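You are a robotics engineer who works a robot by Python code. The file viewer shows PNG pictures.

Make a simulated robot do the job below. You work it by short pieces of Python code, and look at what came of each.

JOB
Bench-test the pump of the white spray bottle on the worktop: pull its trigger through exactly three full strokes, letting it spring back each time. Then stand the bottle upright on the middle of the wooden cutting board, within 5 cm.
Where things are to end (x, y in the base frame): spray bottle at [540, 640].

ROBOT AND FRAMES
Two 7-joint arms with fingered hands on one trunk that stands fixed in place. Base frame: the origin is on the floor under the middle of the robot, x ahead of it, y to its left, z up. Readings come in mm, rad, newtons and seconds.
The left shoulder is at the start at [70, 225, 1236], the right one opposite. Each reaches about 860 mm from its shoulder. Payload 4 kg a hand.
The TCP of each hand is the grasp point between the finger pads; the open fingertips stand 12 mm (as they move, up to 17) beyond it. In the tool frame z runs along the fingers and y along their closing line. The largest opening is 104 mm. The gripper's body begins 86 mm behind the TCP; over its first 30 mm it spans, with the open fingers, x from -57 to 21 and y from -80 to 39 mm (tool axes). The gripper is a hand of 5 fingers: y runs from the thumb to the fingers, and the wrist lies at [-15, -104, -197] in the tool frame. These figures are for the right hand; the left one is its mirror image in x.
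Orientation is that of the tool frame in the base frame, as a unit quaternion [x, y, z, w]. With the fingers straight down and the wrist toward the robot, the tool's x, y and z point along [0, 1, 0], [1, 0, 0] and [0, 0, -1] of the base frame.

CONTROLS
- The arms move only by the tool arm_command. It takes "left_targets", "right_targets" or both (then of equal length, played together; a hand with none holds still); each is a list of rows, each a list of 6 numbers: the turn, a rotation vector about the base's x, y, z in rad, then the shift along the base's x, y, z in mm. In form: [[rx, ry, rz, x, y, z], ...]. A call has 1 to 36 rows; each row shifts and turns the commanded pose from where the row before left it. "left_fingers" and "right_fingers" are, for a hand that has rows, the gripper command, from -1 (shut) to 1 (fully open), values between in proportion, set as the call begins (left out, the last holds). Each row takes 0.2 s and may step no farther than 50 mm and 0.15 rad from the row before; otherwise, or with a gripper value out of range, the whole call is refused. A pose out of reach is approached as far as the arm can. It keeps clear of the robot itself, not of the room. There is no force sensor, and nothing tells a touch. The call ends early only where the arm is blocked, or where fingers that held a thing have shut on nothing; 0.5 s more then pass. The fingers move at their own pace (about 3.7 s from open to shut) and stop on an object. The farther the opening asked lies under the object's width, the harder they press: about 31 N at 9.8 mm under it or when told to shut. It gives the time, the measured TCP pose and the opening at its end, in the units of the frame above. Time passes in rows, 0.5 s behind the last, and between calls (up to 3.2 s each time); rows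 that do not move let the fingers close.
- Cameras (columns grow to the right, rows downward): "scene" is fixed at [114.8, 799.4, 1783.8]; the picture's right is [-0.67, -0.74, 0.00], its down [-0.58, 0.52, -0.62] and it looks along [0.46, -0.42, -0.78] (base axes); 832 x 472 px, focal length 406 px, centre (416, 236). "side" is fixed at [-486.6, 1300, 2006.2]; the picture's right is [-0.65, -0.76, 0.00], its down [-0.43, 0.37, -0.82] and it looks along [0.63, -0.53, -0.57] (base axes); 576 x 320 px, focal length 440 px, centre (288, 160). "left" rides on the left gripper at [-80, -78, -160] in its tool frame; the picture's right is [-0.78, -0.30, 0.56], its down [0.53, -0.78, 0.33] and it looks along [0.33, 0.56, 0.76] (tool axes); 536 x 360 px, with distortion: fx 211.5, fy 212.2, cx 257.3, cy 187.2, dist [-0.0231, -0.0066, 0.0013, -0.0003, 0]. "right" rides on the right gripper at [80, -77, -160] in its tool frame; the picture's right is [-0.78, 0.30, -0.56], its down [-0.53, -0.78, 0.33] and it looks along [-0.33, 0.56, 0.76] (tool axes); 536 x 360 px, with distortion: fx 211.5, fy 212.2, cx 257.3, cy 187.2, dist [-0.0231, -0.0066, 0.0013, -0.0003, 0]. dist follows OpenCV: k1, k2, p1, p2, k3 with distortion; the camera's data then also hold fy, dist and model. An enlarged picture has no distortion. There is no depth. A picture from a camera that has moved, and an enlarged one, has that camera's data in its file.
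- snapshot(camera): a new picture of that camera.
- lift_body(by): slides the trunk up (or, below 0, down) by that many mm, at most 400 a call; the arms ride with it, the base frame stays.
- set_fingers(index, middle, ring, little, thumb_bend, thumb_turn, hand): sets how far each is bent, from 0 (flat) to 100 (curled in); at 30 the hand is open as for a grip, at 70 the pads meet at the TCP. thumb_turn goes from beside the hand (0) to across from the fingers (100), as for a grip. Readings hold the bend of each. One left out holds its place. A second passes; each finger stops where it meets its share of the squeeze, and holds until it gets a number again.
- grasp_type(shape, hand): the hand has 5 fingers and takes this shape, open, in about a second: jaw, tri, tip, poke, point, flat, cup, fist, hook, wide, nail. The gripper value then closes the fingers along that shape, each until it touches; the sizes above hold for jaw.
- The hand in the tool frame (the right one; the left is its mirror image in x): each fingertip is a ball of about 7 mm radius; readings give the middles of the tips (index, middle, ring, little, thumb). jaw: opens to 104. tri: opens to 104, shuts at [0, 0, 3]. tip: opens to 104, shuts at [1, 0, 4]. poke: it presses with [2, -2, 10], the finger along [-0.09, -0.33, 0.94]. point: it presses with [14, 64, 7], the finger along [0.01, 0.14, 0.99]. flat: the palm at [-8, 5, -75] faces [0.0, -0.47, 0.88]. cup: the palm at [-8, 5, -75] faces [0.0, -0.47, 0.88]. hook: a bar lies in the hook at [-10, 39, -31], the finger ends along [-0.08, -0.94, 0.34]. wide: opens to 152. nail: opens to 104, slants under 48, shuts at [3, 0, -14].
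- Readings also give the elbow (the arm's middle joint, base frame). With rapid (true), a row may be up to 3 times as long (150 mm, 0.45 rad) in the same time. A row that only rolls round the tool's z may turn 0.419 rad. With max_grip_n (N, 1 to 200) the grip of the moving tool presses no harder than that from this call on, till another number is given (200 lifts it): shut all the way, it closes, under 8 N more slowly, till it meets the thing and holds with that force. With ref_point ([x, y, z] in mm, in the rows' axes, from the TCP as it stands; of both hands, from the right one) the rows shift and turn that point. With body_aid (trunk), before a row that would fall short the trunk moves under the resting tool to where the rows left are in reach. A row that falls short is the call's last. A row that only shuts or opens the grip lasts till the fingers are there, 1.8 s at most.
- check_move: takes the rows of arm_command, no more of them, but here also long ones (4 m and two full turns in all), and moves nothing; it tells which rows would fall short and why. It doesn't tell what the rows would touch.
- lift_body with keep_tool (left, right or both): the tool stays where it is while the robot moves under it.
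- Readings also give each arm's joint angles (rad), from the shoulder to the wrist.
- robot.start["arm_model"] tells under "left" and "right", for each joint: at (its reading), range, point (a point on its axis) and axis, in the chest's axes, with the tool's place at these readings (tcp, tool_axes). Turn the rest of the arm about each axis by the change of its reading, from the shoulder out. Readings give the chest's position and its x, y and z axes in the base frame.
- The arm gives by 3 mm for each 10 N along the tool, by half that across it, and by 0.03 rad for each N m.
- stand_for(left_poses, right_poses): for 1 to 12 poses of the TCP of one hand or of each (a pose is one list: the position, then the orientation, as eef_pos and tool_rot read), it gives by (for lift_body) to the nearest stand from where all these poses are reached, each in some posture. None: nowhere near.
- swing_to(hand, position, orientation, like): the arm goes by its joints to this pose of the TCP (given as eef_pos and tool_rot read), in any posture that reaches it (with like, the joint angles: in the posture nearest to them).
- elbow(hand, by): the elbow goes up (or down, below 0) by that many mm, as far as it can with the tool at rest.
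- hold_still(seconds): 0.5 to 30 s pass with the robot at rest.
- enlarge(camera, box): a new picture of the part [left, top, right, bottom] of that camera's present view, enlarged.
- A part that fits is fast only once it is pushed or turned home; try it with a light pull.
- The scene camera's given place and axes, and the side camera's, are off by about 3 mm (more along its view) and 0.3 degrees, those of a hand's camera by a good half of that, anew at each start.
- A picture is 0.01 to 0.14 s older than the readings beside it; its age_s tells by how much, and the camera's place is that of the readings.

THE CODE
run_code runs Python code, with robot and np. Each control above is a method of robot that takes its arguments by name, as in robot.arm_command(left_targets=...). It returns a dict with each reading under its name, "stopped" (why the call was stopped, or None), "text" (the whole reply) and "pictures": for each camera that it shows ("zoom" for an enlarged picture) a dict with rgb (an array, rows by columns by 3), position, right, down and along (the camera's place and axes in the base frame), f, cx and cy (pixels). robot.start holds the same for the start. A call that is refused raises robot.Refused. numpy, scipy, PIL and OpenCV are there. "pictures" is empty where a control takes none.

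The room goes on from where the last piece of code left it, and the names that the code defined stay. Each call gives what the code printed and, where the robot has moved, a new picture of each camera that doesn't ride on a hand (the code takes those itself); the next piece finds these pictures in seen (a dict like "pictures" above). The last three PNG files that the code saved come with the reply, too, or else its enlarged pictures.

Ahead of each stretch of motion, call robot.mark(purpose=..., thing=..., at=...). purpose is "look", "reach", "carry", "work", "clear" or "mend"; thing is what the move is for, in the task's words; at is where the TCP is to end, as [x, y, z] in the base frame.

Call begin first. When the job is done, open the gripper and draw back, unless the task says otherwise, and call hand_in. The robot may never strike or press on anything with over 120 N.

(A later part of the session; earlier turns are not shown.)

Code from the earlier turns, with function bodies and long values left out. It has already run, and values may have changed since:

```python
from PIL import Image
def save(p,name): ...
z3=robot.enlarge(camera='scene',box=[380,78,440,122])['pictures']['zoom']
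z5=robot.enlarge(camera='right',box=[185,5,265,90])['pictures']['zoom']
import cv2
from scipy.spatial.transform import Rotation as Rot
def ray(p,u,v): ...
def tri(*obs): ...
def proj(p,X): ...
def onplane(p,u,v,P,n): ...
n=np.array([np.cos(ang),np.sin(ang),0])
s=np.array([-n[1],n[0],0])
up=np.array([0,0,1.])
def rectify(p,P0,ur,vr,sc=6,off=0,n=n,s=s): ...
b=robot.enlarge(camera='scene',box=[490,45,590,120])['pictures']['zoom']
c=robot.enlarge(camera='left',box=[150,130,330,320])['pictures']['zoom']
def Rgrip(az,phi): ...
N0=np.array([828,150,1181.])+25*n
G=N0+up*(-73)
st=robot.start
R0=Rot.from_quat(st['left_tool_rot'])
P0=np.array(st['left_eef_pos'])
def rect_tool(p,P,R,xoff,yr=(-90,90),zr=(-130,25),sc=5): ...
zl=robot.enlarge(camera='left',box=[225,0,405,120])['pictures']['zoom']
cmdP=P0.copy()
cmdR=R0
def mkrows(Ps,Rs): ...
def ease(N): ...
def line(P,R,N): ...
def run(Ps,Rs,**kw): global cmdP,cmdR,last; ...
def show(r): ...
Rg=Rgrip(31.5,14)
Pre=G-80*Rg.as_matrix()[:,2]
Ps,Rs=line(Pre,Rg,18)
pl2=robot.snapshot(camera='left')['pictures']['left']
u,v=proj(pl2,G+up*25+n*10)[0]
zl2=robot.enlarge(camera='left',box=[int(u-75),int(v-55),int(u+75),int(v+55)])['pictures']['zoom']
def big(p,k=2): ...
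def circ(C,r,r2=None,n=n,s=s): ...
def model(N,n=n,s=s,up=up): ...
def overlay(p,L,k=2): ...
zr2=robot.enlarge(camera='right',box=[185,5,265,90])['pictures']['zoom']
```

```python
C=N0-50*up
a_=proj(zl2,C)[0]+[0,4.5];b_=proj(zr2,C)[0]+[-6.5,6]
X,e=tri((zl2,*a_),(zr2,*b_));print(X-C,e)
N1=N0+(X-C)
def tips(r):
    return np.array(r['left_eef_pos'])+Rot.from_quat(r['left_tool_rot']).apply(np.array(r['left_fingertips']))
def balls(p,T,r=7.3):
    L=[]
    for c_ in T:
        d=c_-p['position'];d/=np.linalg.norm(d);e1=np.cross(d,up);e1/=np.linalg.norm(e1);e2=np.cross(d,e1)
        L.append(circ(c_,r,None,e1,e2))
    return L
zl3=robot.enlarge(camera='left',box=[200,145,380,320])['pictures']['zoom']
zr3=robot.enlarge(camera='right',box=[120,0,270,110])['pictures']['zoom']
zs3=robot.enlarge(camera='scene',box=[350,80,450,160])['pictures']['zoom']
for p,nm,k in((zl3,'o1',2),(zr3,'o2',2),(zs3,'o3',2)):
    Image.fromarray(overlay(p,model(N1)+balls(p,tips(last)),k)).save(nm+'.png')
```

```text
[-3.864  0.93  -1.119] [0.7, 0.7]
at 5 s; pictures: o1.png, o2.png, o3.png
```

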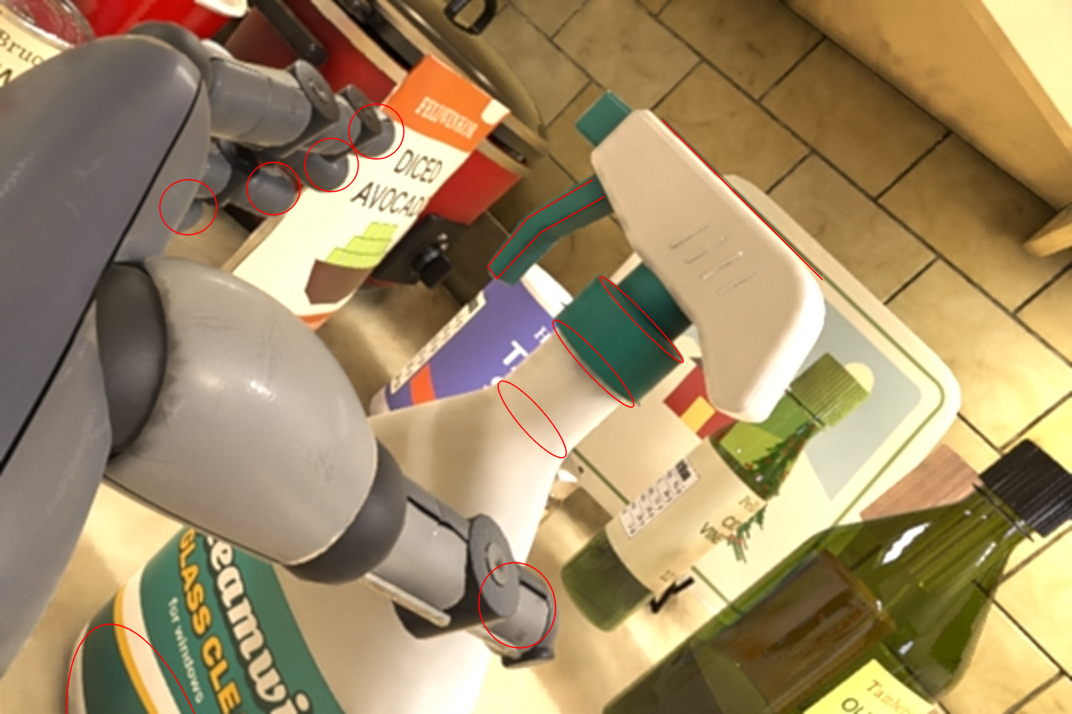

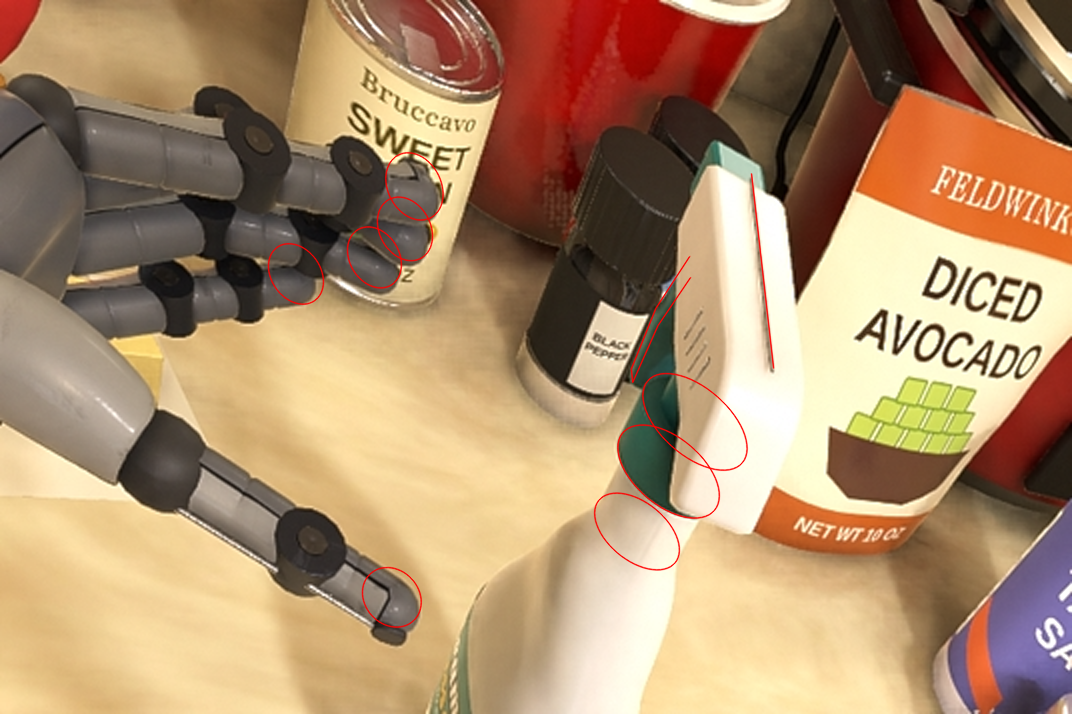

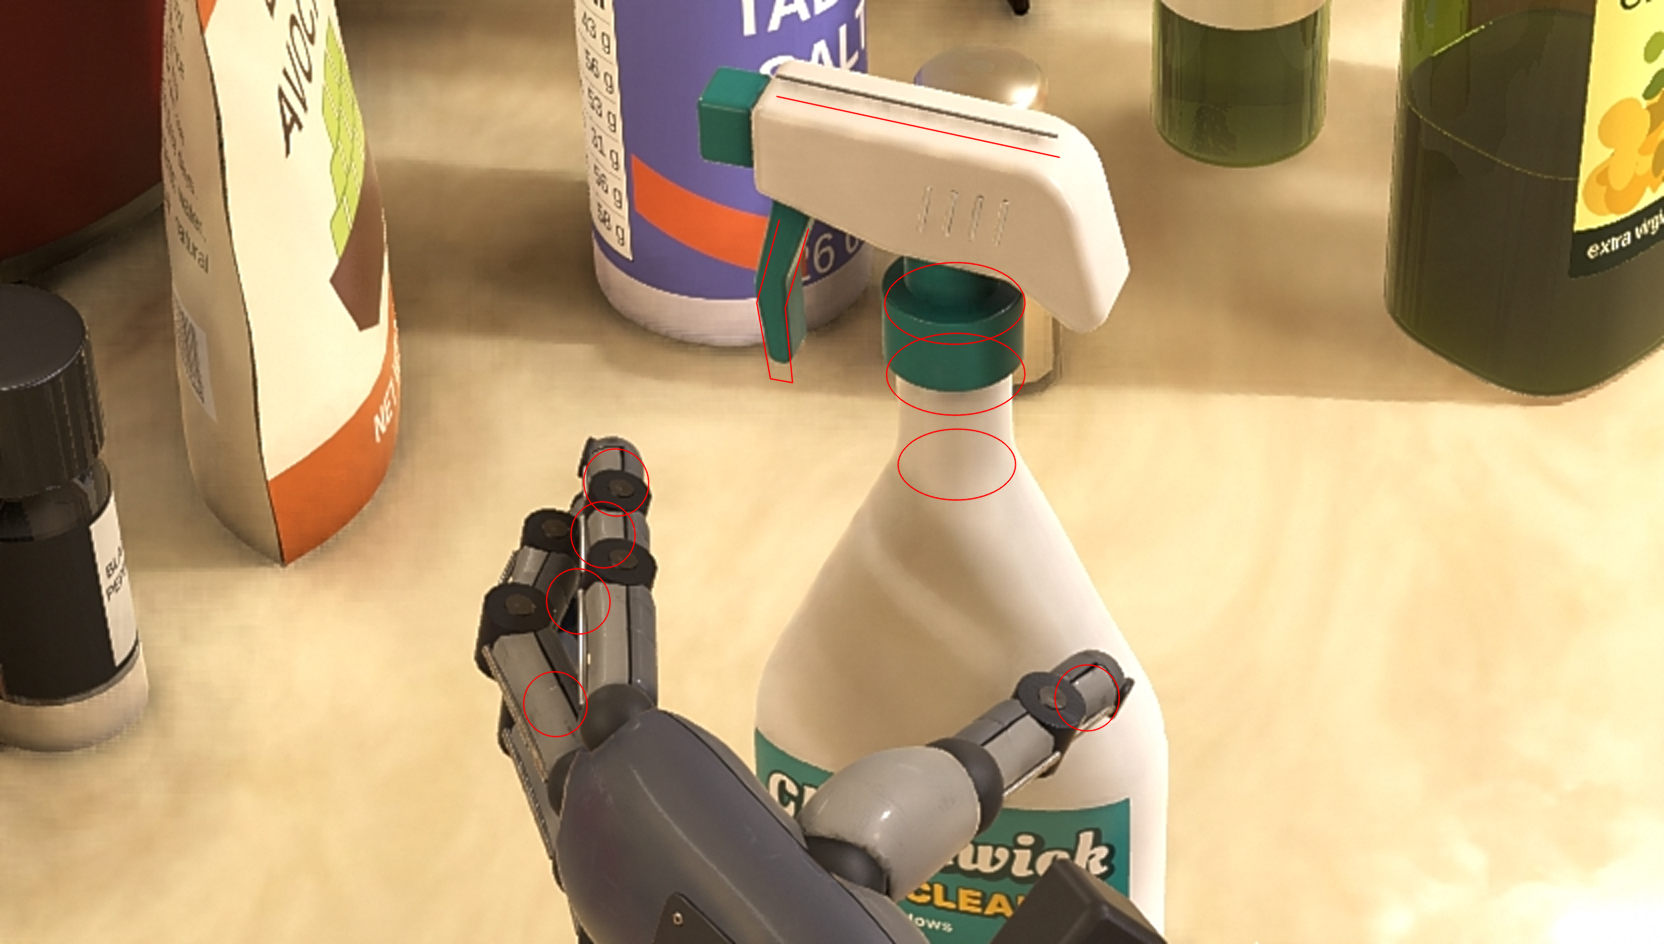

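```python
N2=N1+[1.5,-0.5,1.2]
M=Rg.as_matrix()
G=N2-75*up+4*M[:,1]+0.5*M[:,2]
print(N2,G)
robot.mark(purpose='reach',thing='white spray bottle',at=[float(x) for x in G])
last=robot.set_fingers(hand='left',index=23,middle=55,ring=52,little=52,thumb_bend=44);show(last)
def inb(r,P=None):
    T=tips(r) if P is None else P+Rg.apply(np.array(r['left_fingertips']))
    d=T-N2;return np.stack([d@n,d@s,d@up],1)
B_=inb(last,G);print(B_)
if B_[0,0]>60 and 27<B_[1,0]<36 and B_[2,0]>33 and B_[4,0]<-28:
    run(*line(G,Rg,8))
    print(inb(last))
def look(nm=''):
    global ql,qr,qs
    ql=robot.enlarge(camera='left',box=[185,150,350,300])['pictures']['zoom']
    qr=robot.enlarge(camera='right',box=[155,5,265,110])['pictures']['zoom']
    qs=robot.enlarge(camera='scene',box=[360,80,450,145])['pictures']['zoom']
    save(big(ql),'ql.png');save(big(qr),'qr.png');save(qs,'qs.png')
look()
```

```text
[ 846.952  163.492 1181.081] [ 850.522  165.094 1107.049]
t 5.8 stopped None
  left_eef_pos [808.1, 230.8, 1107.3]
  left_tool_rot [0.419, 0.571, -0.267, 0.654]
  left_grip_width 96.2
  left_bend [23.0, 55.0, 52.0, 51.0, 44.0, 97.0]
  left_fingertips [[-7.2, 68.9, -2.4], [10.6, 27.1, 3.4], [28.3, 30.8, 0.2], [43.3, 35.0, -10.6], [-3.4, -42.0, 2.8]]
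  left_joint angles [0.81, 0.262, -0.056, 0.942, 1.754, -0.496, -0.073]
  left_elbow [315.9, 309.3, 1031.4]
[[  68.993    1.9    -50.378]
 [  32.741   -3.9    -77.761]
 [  40.613   -0.7    -94.04 ]
 [  48.317   10.1   -107.579]
 [ -37.694   -3.3    -80.894]]
t 7.7 stopped None
  left_eef_pos [850.2, 165.4, 1108.0]
  left_tool_rot [0.419, 0.571, -0.267, 0.653]
  left_grip_width 96.1
  left_bend [23.0, 55.0, 52.0, 52.0, 44.0, 97.0]
  left_fingertips [[-7.2, 68.9, -2.4], [10.6, 27.1, 3.4], [28.3, 30.8, 0.2], [43.4, 33.3, -11.7], [-3.4, -42.0, 2.8]]
  left_joint angles [0.981, 0.091, 0.023, 0.648, 1.805, -0.482, -0.351]
  left_elbow [353.9, 254.2, 1068.7]
[[  68.865    2.225  -49.381]
 [  32.627   -3.461  -76.807]
 [  40.509   -0.199  -93.069]
 [  46.598   11.755 -107.066]
 [ -37.805   -2.836  -79.977]]
at 8 s; pictures: scene, side, ql.png, qr.png, qs.png
```

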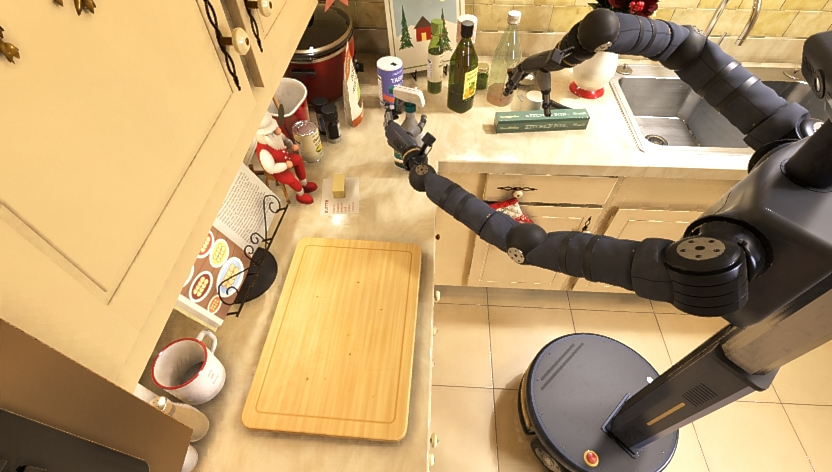

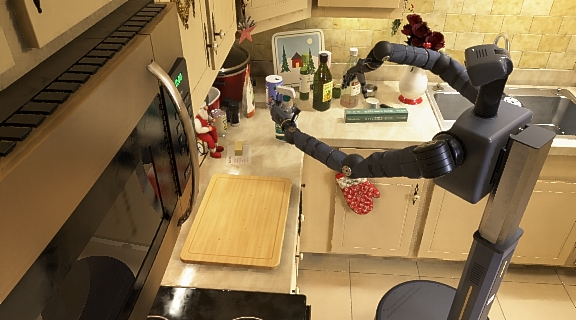

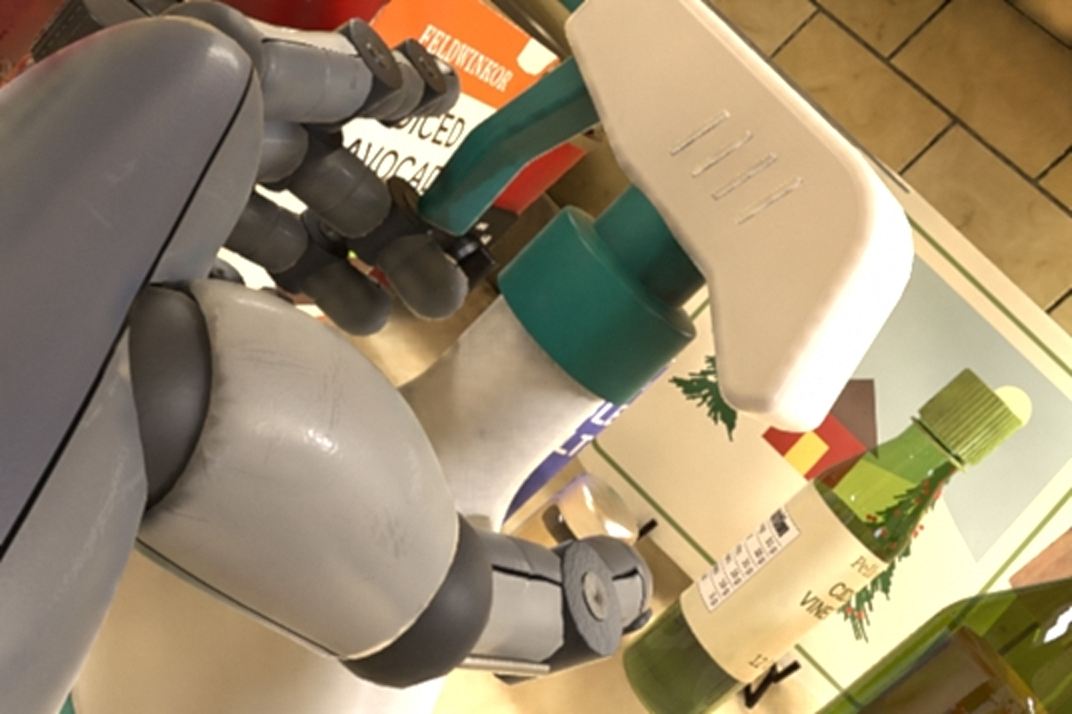

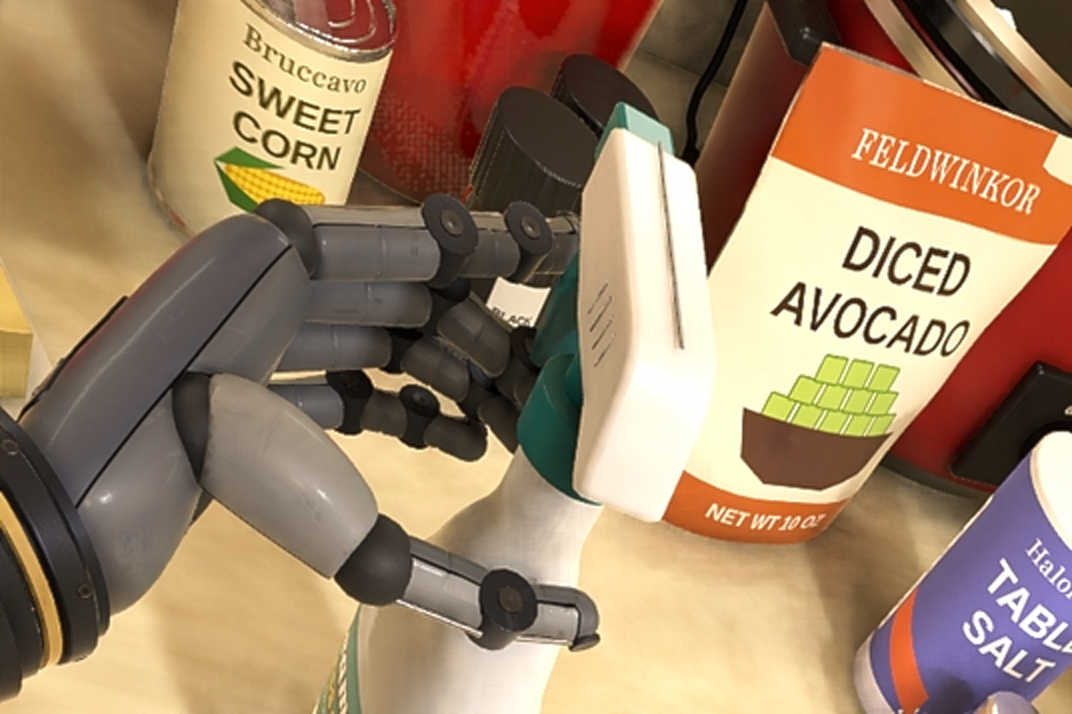

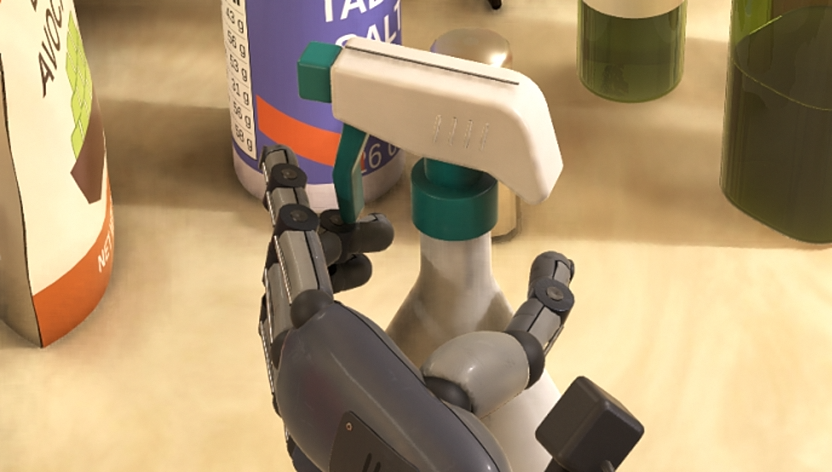

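```python
def gam(p,g=.55):
    q=dict(p);q['rgb']=(255*(np.asarray(p['rgb'])/255.)**g).astype(np.uint8);return q
T=N2+41*n-67*up
def zoomat(cam,X,w):
    p=robot.snapshot(camera=cam)['pictures'][cam];u,v=proj(p,X)[0];H,W=p['rgb'].shape[:2];h=w*H/W
    return robot.enlarge(camera=cam,box=[int(u-w/2),int(v-h/2),int(u+w/2),int(v+h/2)])['pictures']['zoom']
a=zoomat('left',T,80);b=zoomat('scene',T,50);c=zoomat('side',T,36)
save(big(gam(a)),'a.png');save(gam(b),'b.png');save(big(gam(c),1.5),'c.png')
```

```text
at 8 s; pictures: a.png, b.png, c.png
```

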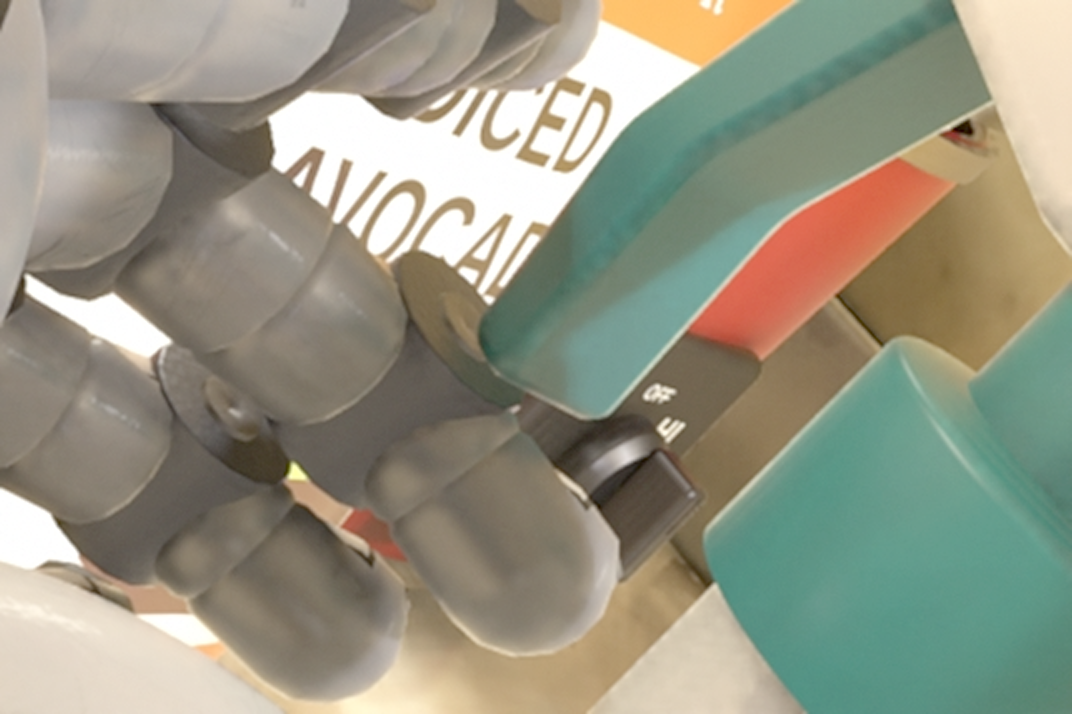

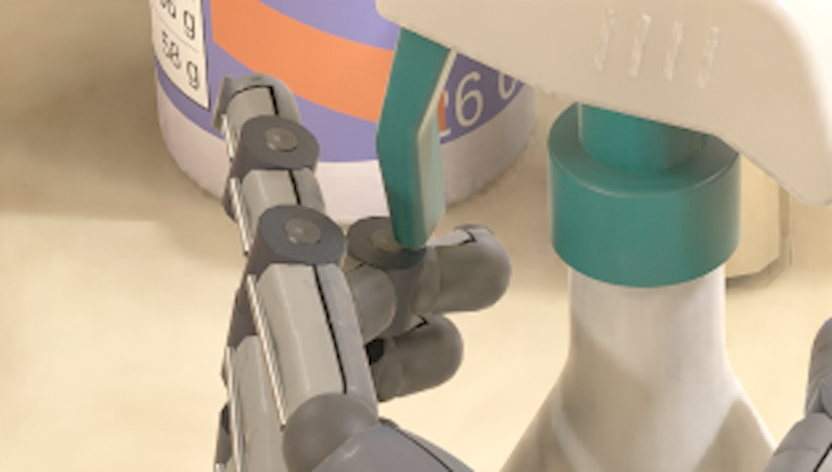

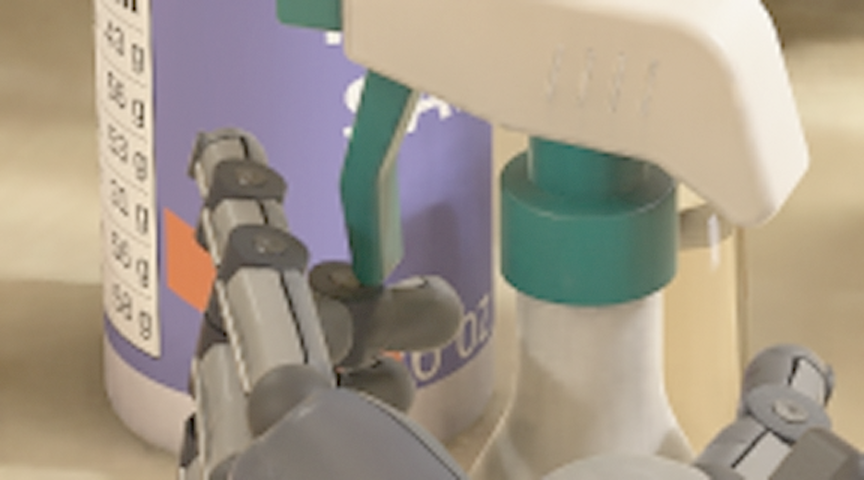

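```python
def bb(X): d=X-N2;return np.array([d@n,d@s,d@up])
A=big(a)
for nm,pa,pb in[('mid DIP top',(468,325),(387,238)),('trig near tip',(490,358),(411,248)),('trig far tip rear',(603,417),(441,216)),('mid tip',(535,570),(472,272)),('knee front near',(625,125),(378,140))]:
    X,e=tri((A,*pa),(b,*pb));print(nm,bb(X),e)
Image.fromarray(rectify(gam(ql),N2,(-50,80),(-110,10),7,off=7)).save('r1.png')
ql_rest=ql
```

```text
mid DIP top [ 47.893  -0.196 -69.354] [1.5, 1.5]
trig near tip [ 42.74    1.509 -69.   ] [1.2, 1.2]
trig far tip rear [ 40.398  -9.691 -68.605] [0.4, 0.4]
mid tip [ 36.012 -11.867 -80.927] [0.8, 0.8]
knee front near [ 48.485   1.302 -49.151] [1.8, 1.8]
at 8 s; pictures: r1.png
```

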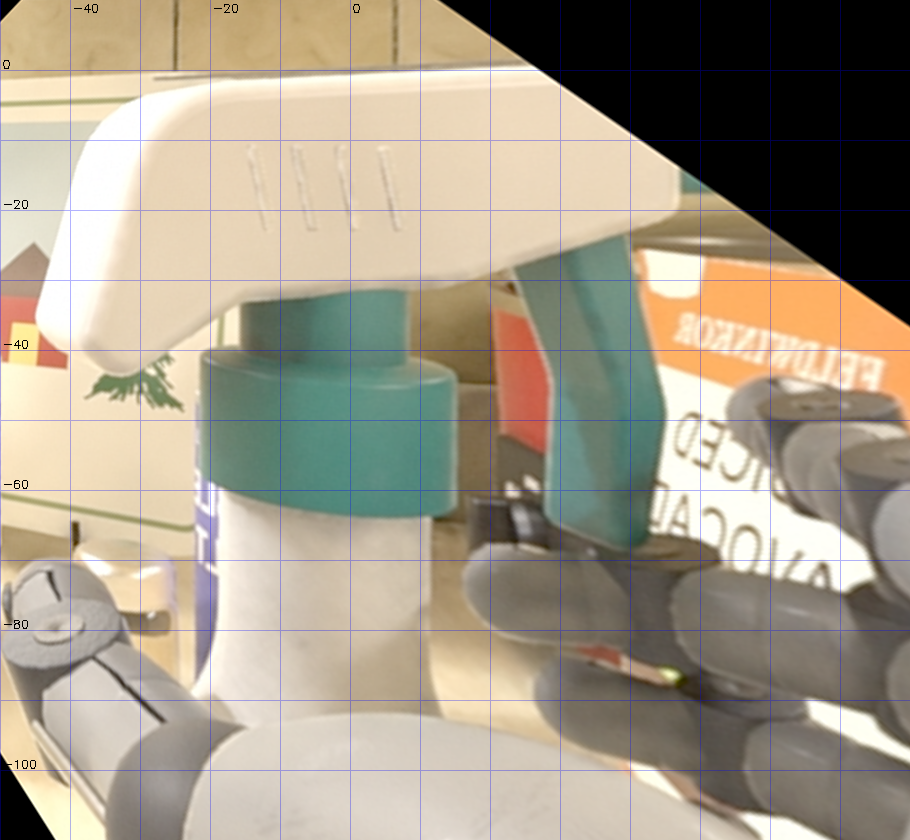

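```python
G=G-2.5*up
robot.mark(purpose='reach',thing='white spray bottle',at=[float(x) for x in G])
run(*line(G,Rg,1))
last=robot.set_fingers(hand='left',middle=72,ring=67,little=62,thumb_bend=63);show(last);print(inb(last));print(last['text'][-400:])
look()
```

```text
t 8.5 stopped None
  left_eef_pos [850.8, 165.3, 1104.0]
  left_tool_rot [0.418, 0.571, -0.268, 0.654]
  left_grip_width 96.1
  left_bend [23.0, 55.0, 52.0, 52.0, 44.0, 97.0]
  left_fingertips [[-7.2, 68.9, -2.4], [10.6, 27.1, 3.4], [28.3, 30.8, 0.2], [43.4, 33.3, -11.7], [-3.4, -42.0, 2.8]]
  left_joint angles [0.977, 0.089, 0.026, 0.644, 1.808, -0.483, -0.36]
  left_elbow [358.1, 255.7, 1068.4]
t 9.7 stopped None
  left_eef_pos [850.8, 164.8, 1104.4]
  left_tool_rot [0.421, 0.569, -0.266, 0.655]
  left_grip_width 76.5
  left_bend [23.0, 66.0, 65.0, 62.0, 63.0, 99.0]
  left_fingertips [[-7.2, 68.9, -2.4], [11.7, 10.1, 4.9], [27.1, 12.4, 1.4], [43.3, 19.4, -11.8], [-4.1, -23.3, 5.4]]
  left_joint angles [0.981, 0.086, 0.035, 0.639, 1.813, -0.489, -0.379]
  left_elbow [354.8, 254.1, 1069.2]
[[  68.915    1.362  -52.575]
 [  16.648   -5.807  -85.509]
 [  22.71    -2.3    -99.849]
 [  33.541   10.898 -113.784]
 [ -19.633   -6.252  -78.509]]
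.0]
right_fingertips: [[5.6, 58.2, 2.7], [-10.5, 59.4, 4.1], [-27.7, 59.0, -0.6], [-43.4, 57.7, -18.7], [-0.5, -59.1, 2.5]]
right_joint angles: [1.817, 0.171, -1.311, 1.477, -1.984, 1.707, -1.918]
right_elbow: [384.8, -260.3, 1323.0]
trunk travel left (down, up): [-731.0, 209.0]
chest position: [1.9, -0.5, 1236.5]
chest axes: [[1.0, -0.0001, -0.0002], [0.0001, 1.0, 0.0002], [0.0002, -0.0002, 1.0]]
at 10 s; pictures: scene, side, ql.png, qr.png, qs.png
```

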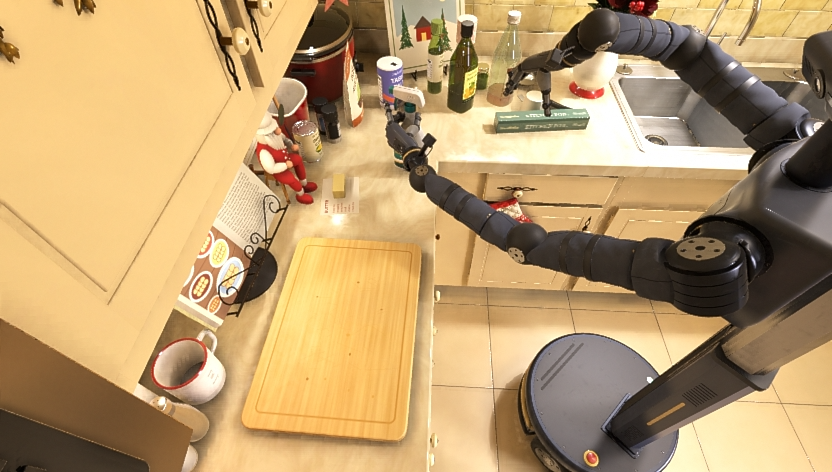

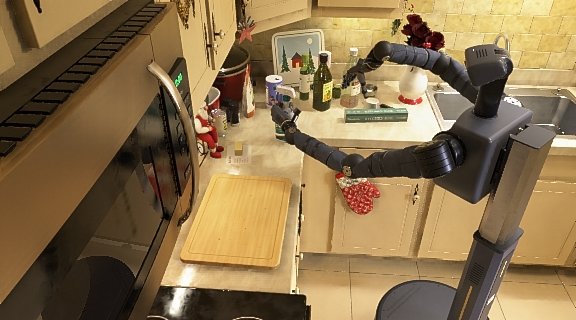

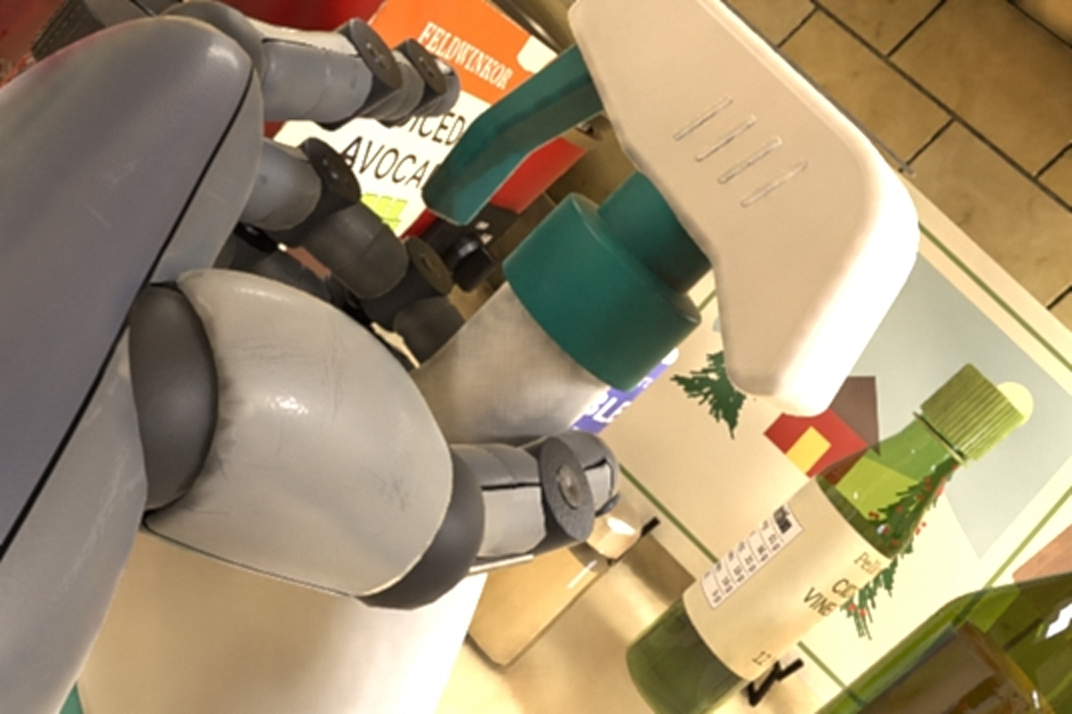

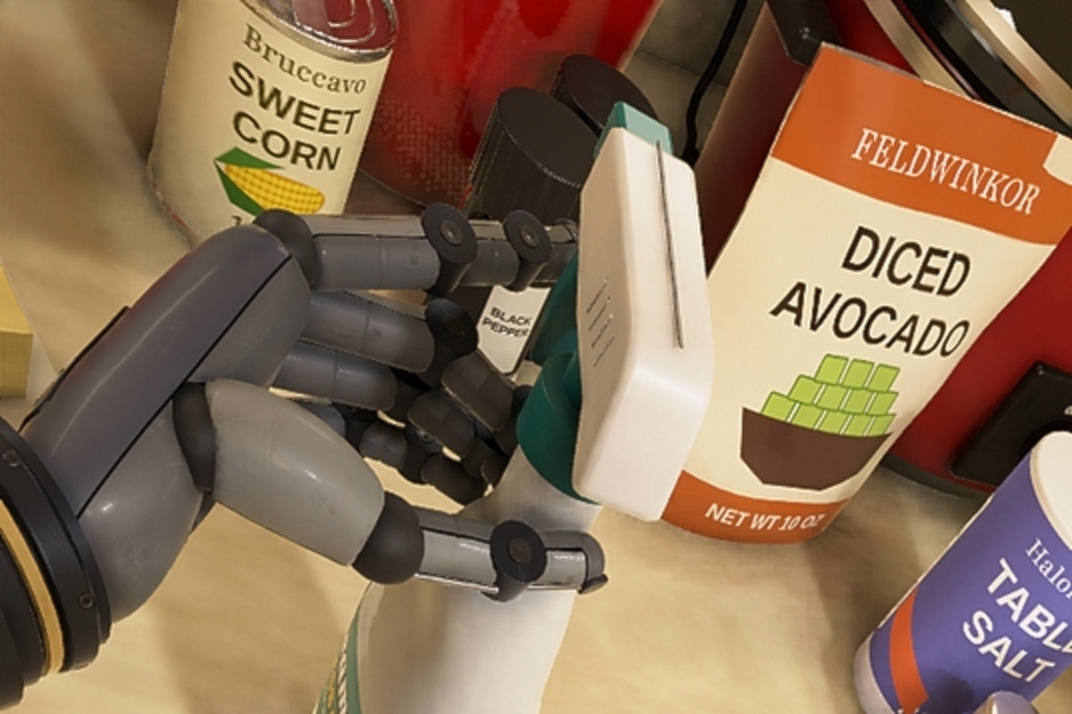

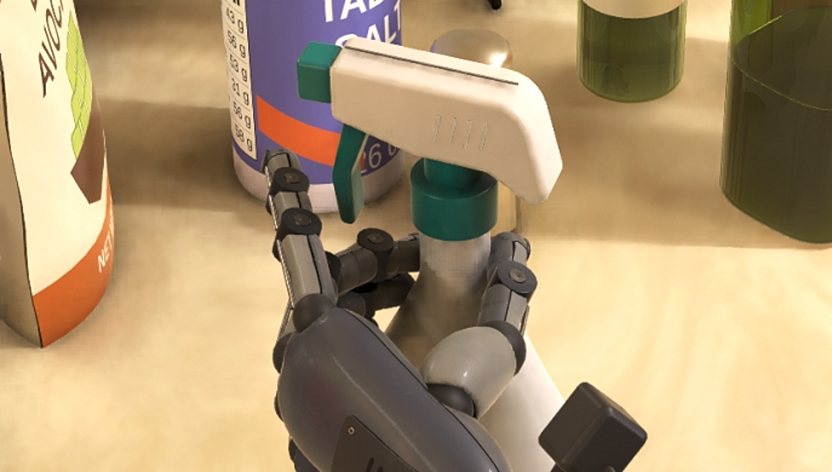

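```python
ql_rest,qs_rest=ql,qs
robot.mark(purpose='work',thing='trigger of the spray bottle',at=[float(x) for x in G])
last=robot.set_fingers(hand='left',index=58);show(last);print(inb(last));print(last['text'][:300])
look()
```

```text
t 10.8 stopped None
  left_eef_pos [848.9, 163.6, 1107.2]
  left_tool_rot [0.417, 0.57, -0.269, 0.655]
  left_grip_width 46.3
  left_bend [44.0, 67.0, 66.0, 62.0, 62.0, 100.0]
  left_fingertips [[-7.3, 39.0, 6.0], [11.7, 10.1, 4.9], [26.0, 13.2, 0.6], [43.3, 19.4, -11.8], [-2.0, -23.3, 3.7]]
  left_joint angles [0.981, 0.086, 0.028, 0.641, 1.81, -0.483, -0.36]
  left_elbow [353.0, 254.7, 1068.4]
[[  37.831   -6.893  -57.435]
 [  14.325   -5.853  -82.808]
 [  20.762   -1.589  -95.96 ]
 [  30.929   10.769 -111.303]
 [ -21.384   -4.629  -77.512]]
time_s: 10.8
left_eef_pos: [848.9, 163.6, 1107.2]
left_tool_rot: [0.417, 0.57, -0.269, 0.655]
left_grip_width: 46.3
left_shape: fingers
left_bend: [44.0, 67.0, 66.0, 62.0, 62.0, 100.0]
left_fingertips: [[-7.3, 39.0, 6.0], [11.7, 10.1, 4.9], [26.0, 13.2, 0.6], [43.3, 19.4, -11.8], [-2.0, -23.3, 3.7]]
at 11 s; pictures: scene, side, ql.png, qr.png, qs.png
```

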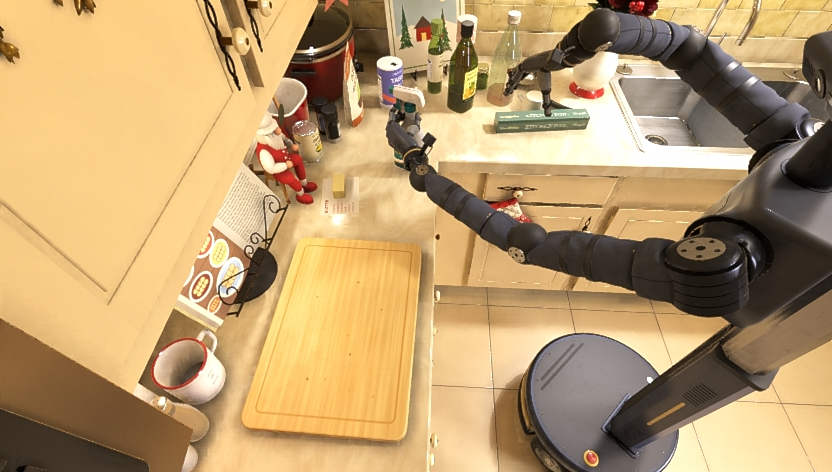

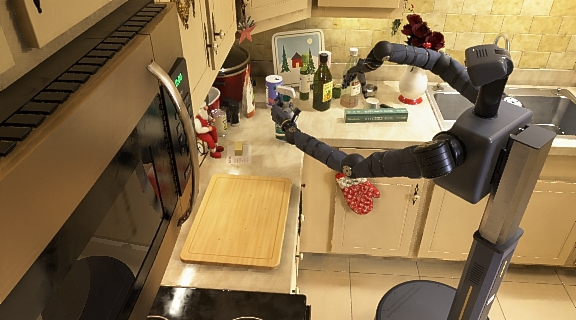

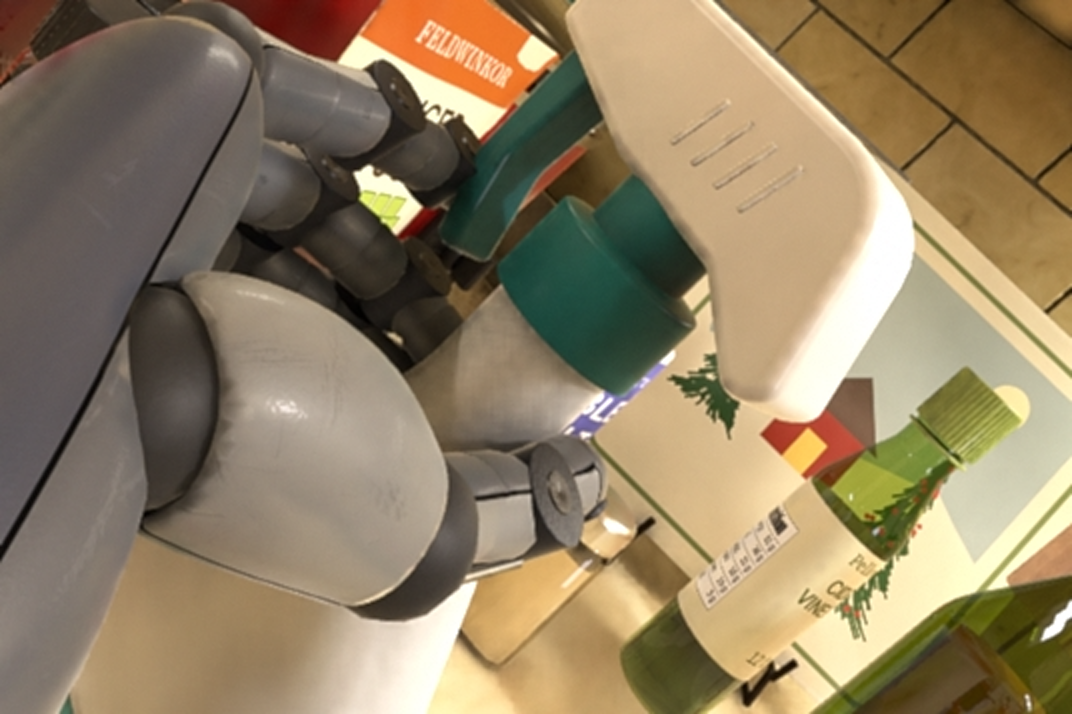

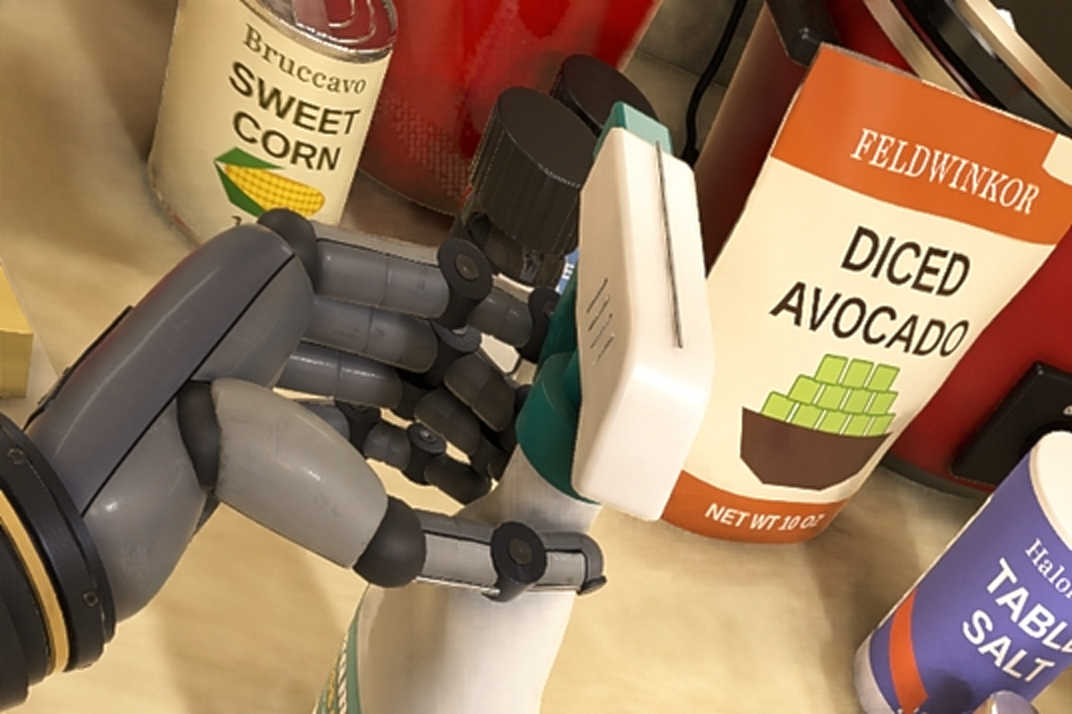

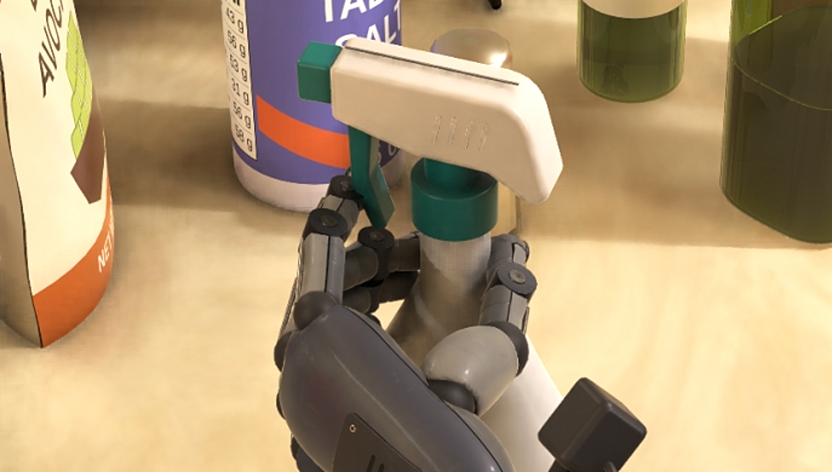

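```python
qs_1a=qs;ql_1a=ql
r=robot.snapshot(camera='left');print(r['text'][:700])
look()
qs_1b=qs
Ns=onplane(z3,514,145,N2,s)+25*n
ims=[rectify(gam(p,.7),Ns,(0,65),(-85,-10),7,off=6) for p in(qs_rest,qs_1a,qs_1b)]
Image.fromarray(np.hstack(ims)).save('r1.png')
a=zoomat('left',N2+30*n-55*up,80);save(big(gam(a)),'a.png')
c=zoomat('side',T,36);save(big(gam(c),1.5),'c.png')
```

```text
taken
at 11 s; pictures: r1.png, a.png, c.png
```

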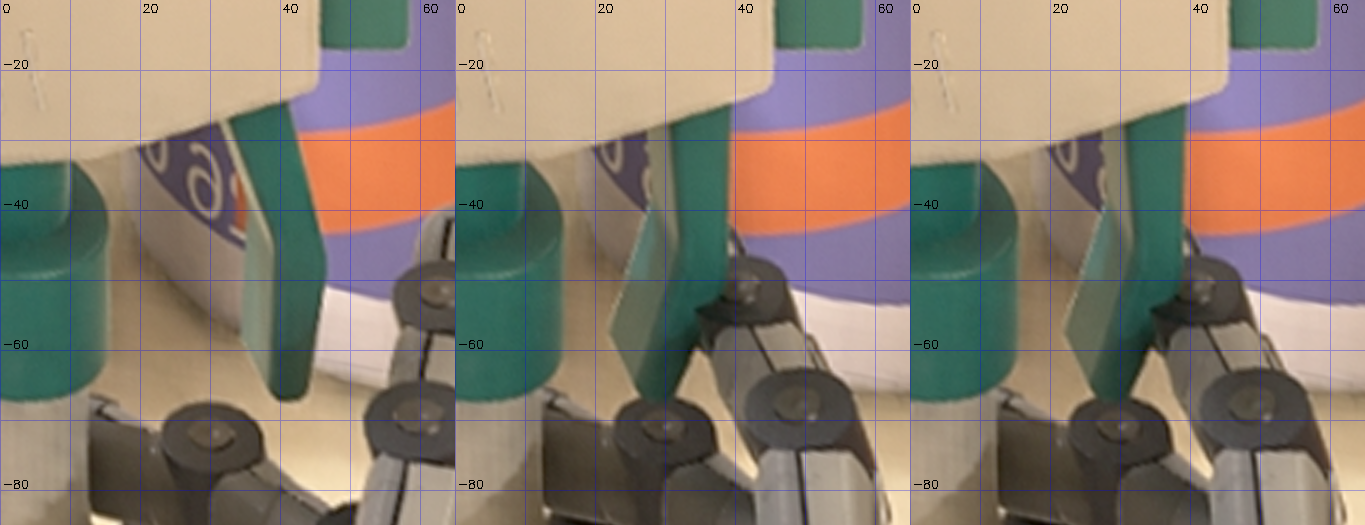

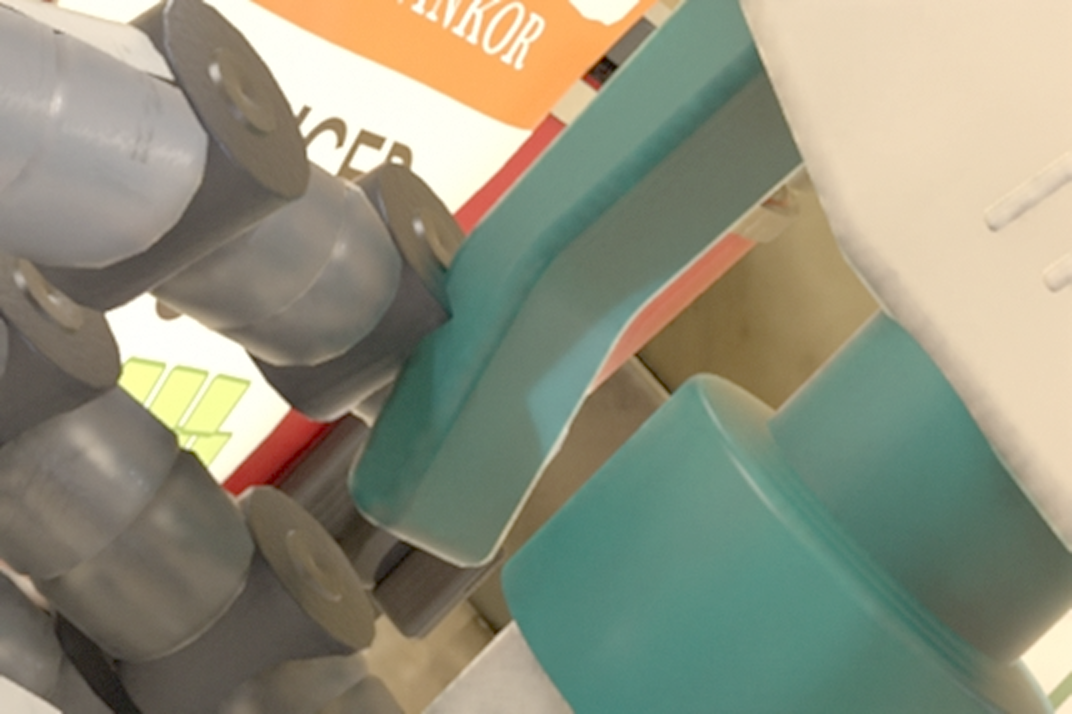

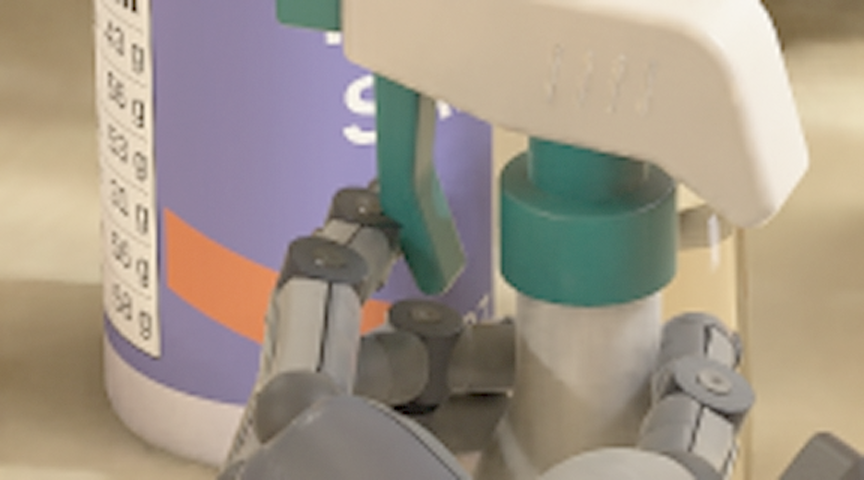

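```python
last=robot.set_fingers(hand='left',index=75);show(last);print(inb(last))
look();qs_1c=qs
ims=[rectify(gam(p,.7),Ns,(0,65),(-85,-10),7,off=6) for p in(qs_rest,qs_1b,qs_1c)]
Image.fromarray(np.hstack(ims)).save('r1.png')
a=zoomat('left',N2+30*n-55*up,80);save(big(gam(a)),'a.png')
```

```text
t 12.0 stopped None
  left_eef_pos [849.2, 164.0, 1106.9]
  left_tool_rot [0.417, 0.57, -0.27, 0.654]
  left_grip_width 44.6
  left_bend [45.0, 66.0, 64.0, 62.0, 62.0, 100.0]
  left_fingertips [[-4.7, 39.1, 4.5], [12.1, 11.6, 4.2], [27.9, 13.5, 2.0], [43.3, 19.4, -11.8], [0.5, -21.1, 3.7]]
  left_joint angles [0.981, 0.087, 0.023, 0.646, 1.805, -0.48, -0.346]
  left_elbow [353.0, 254.7, 1068.4]
[[  39.034   -5.295  -60.311]
 [  16.318   -4.988  -83.168]
 [  21.925   -2.827  -98.067]
 [  31.346   10.928 -111.648]
 [ -18.201   -4.409  -79.677]]
at 12 s; pictures: scene, side, qs.png, r1.png, a.png
```

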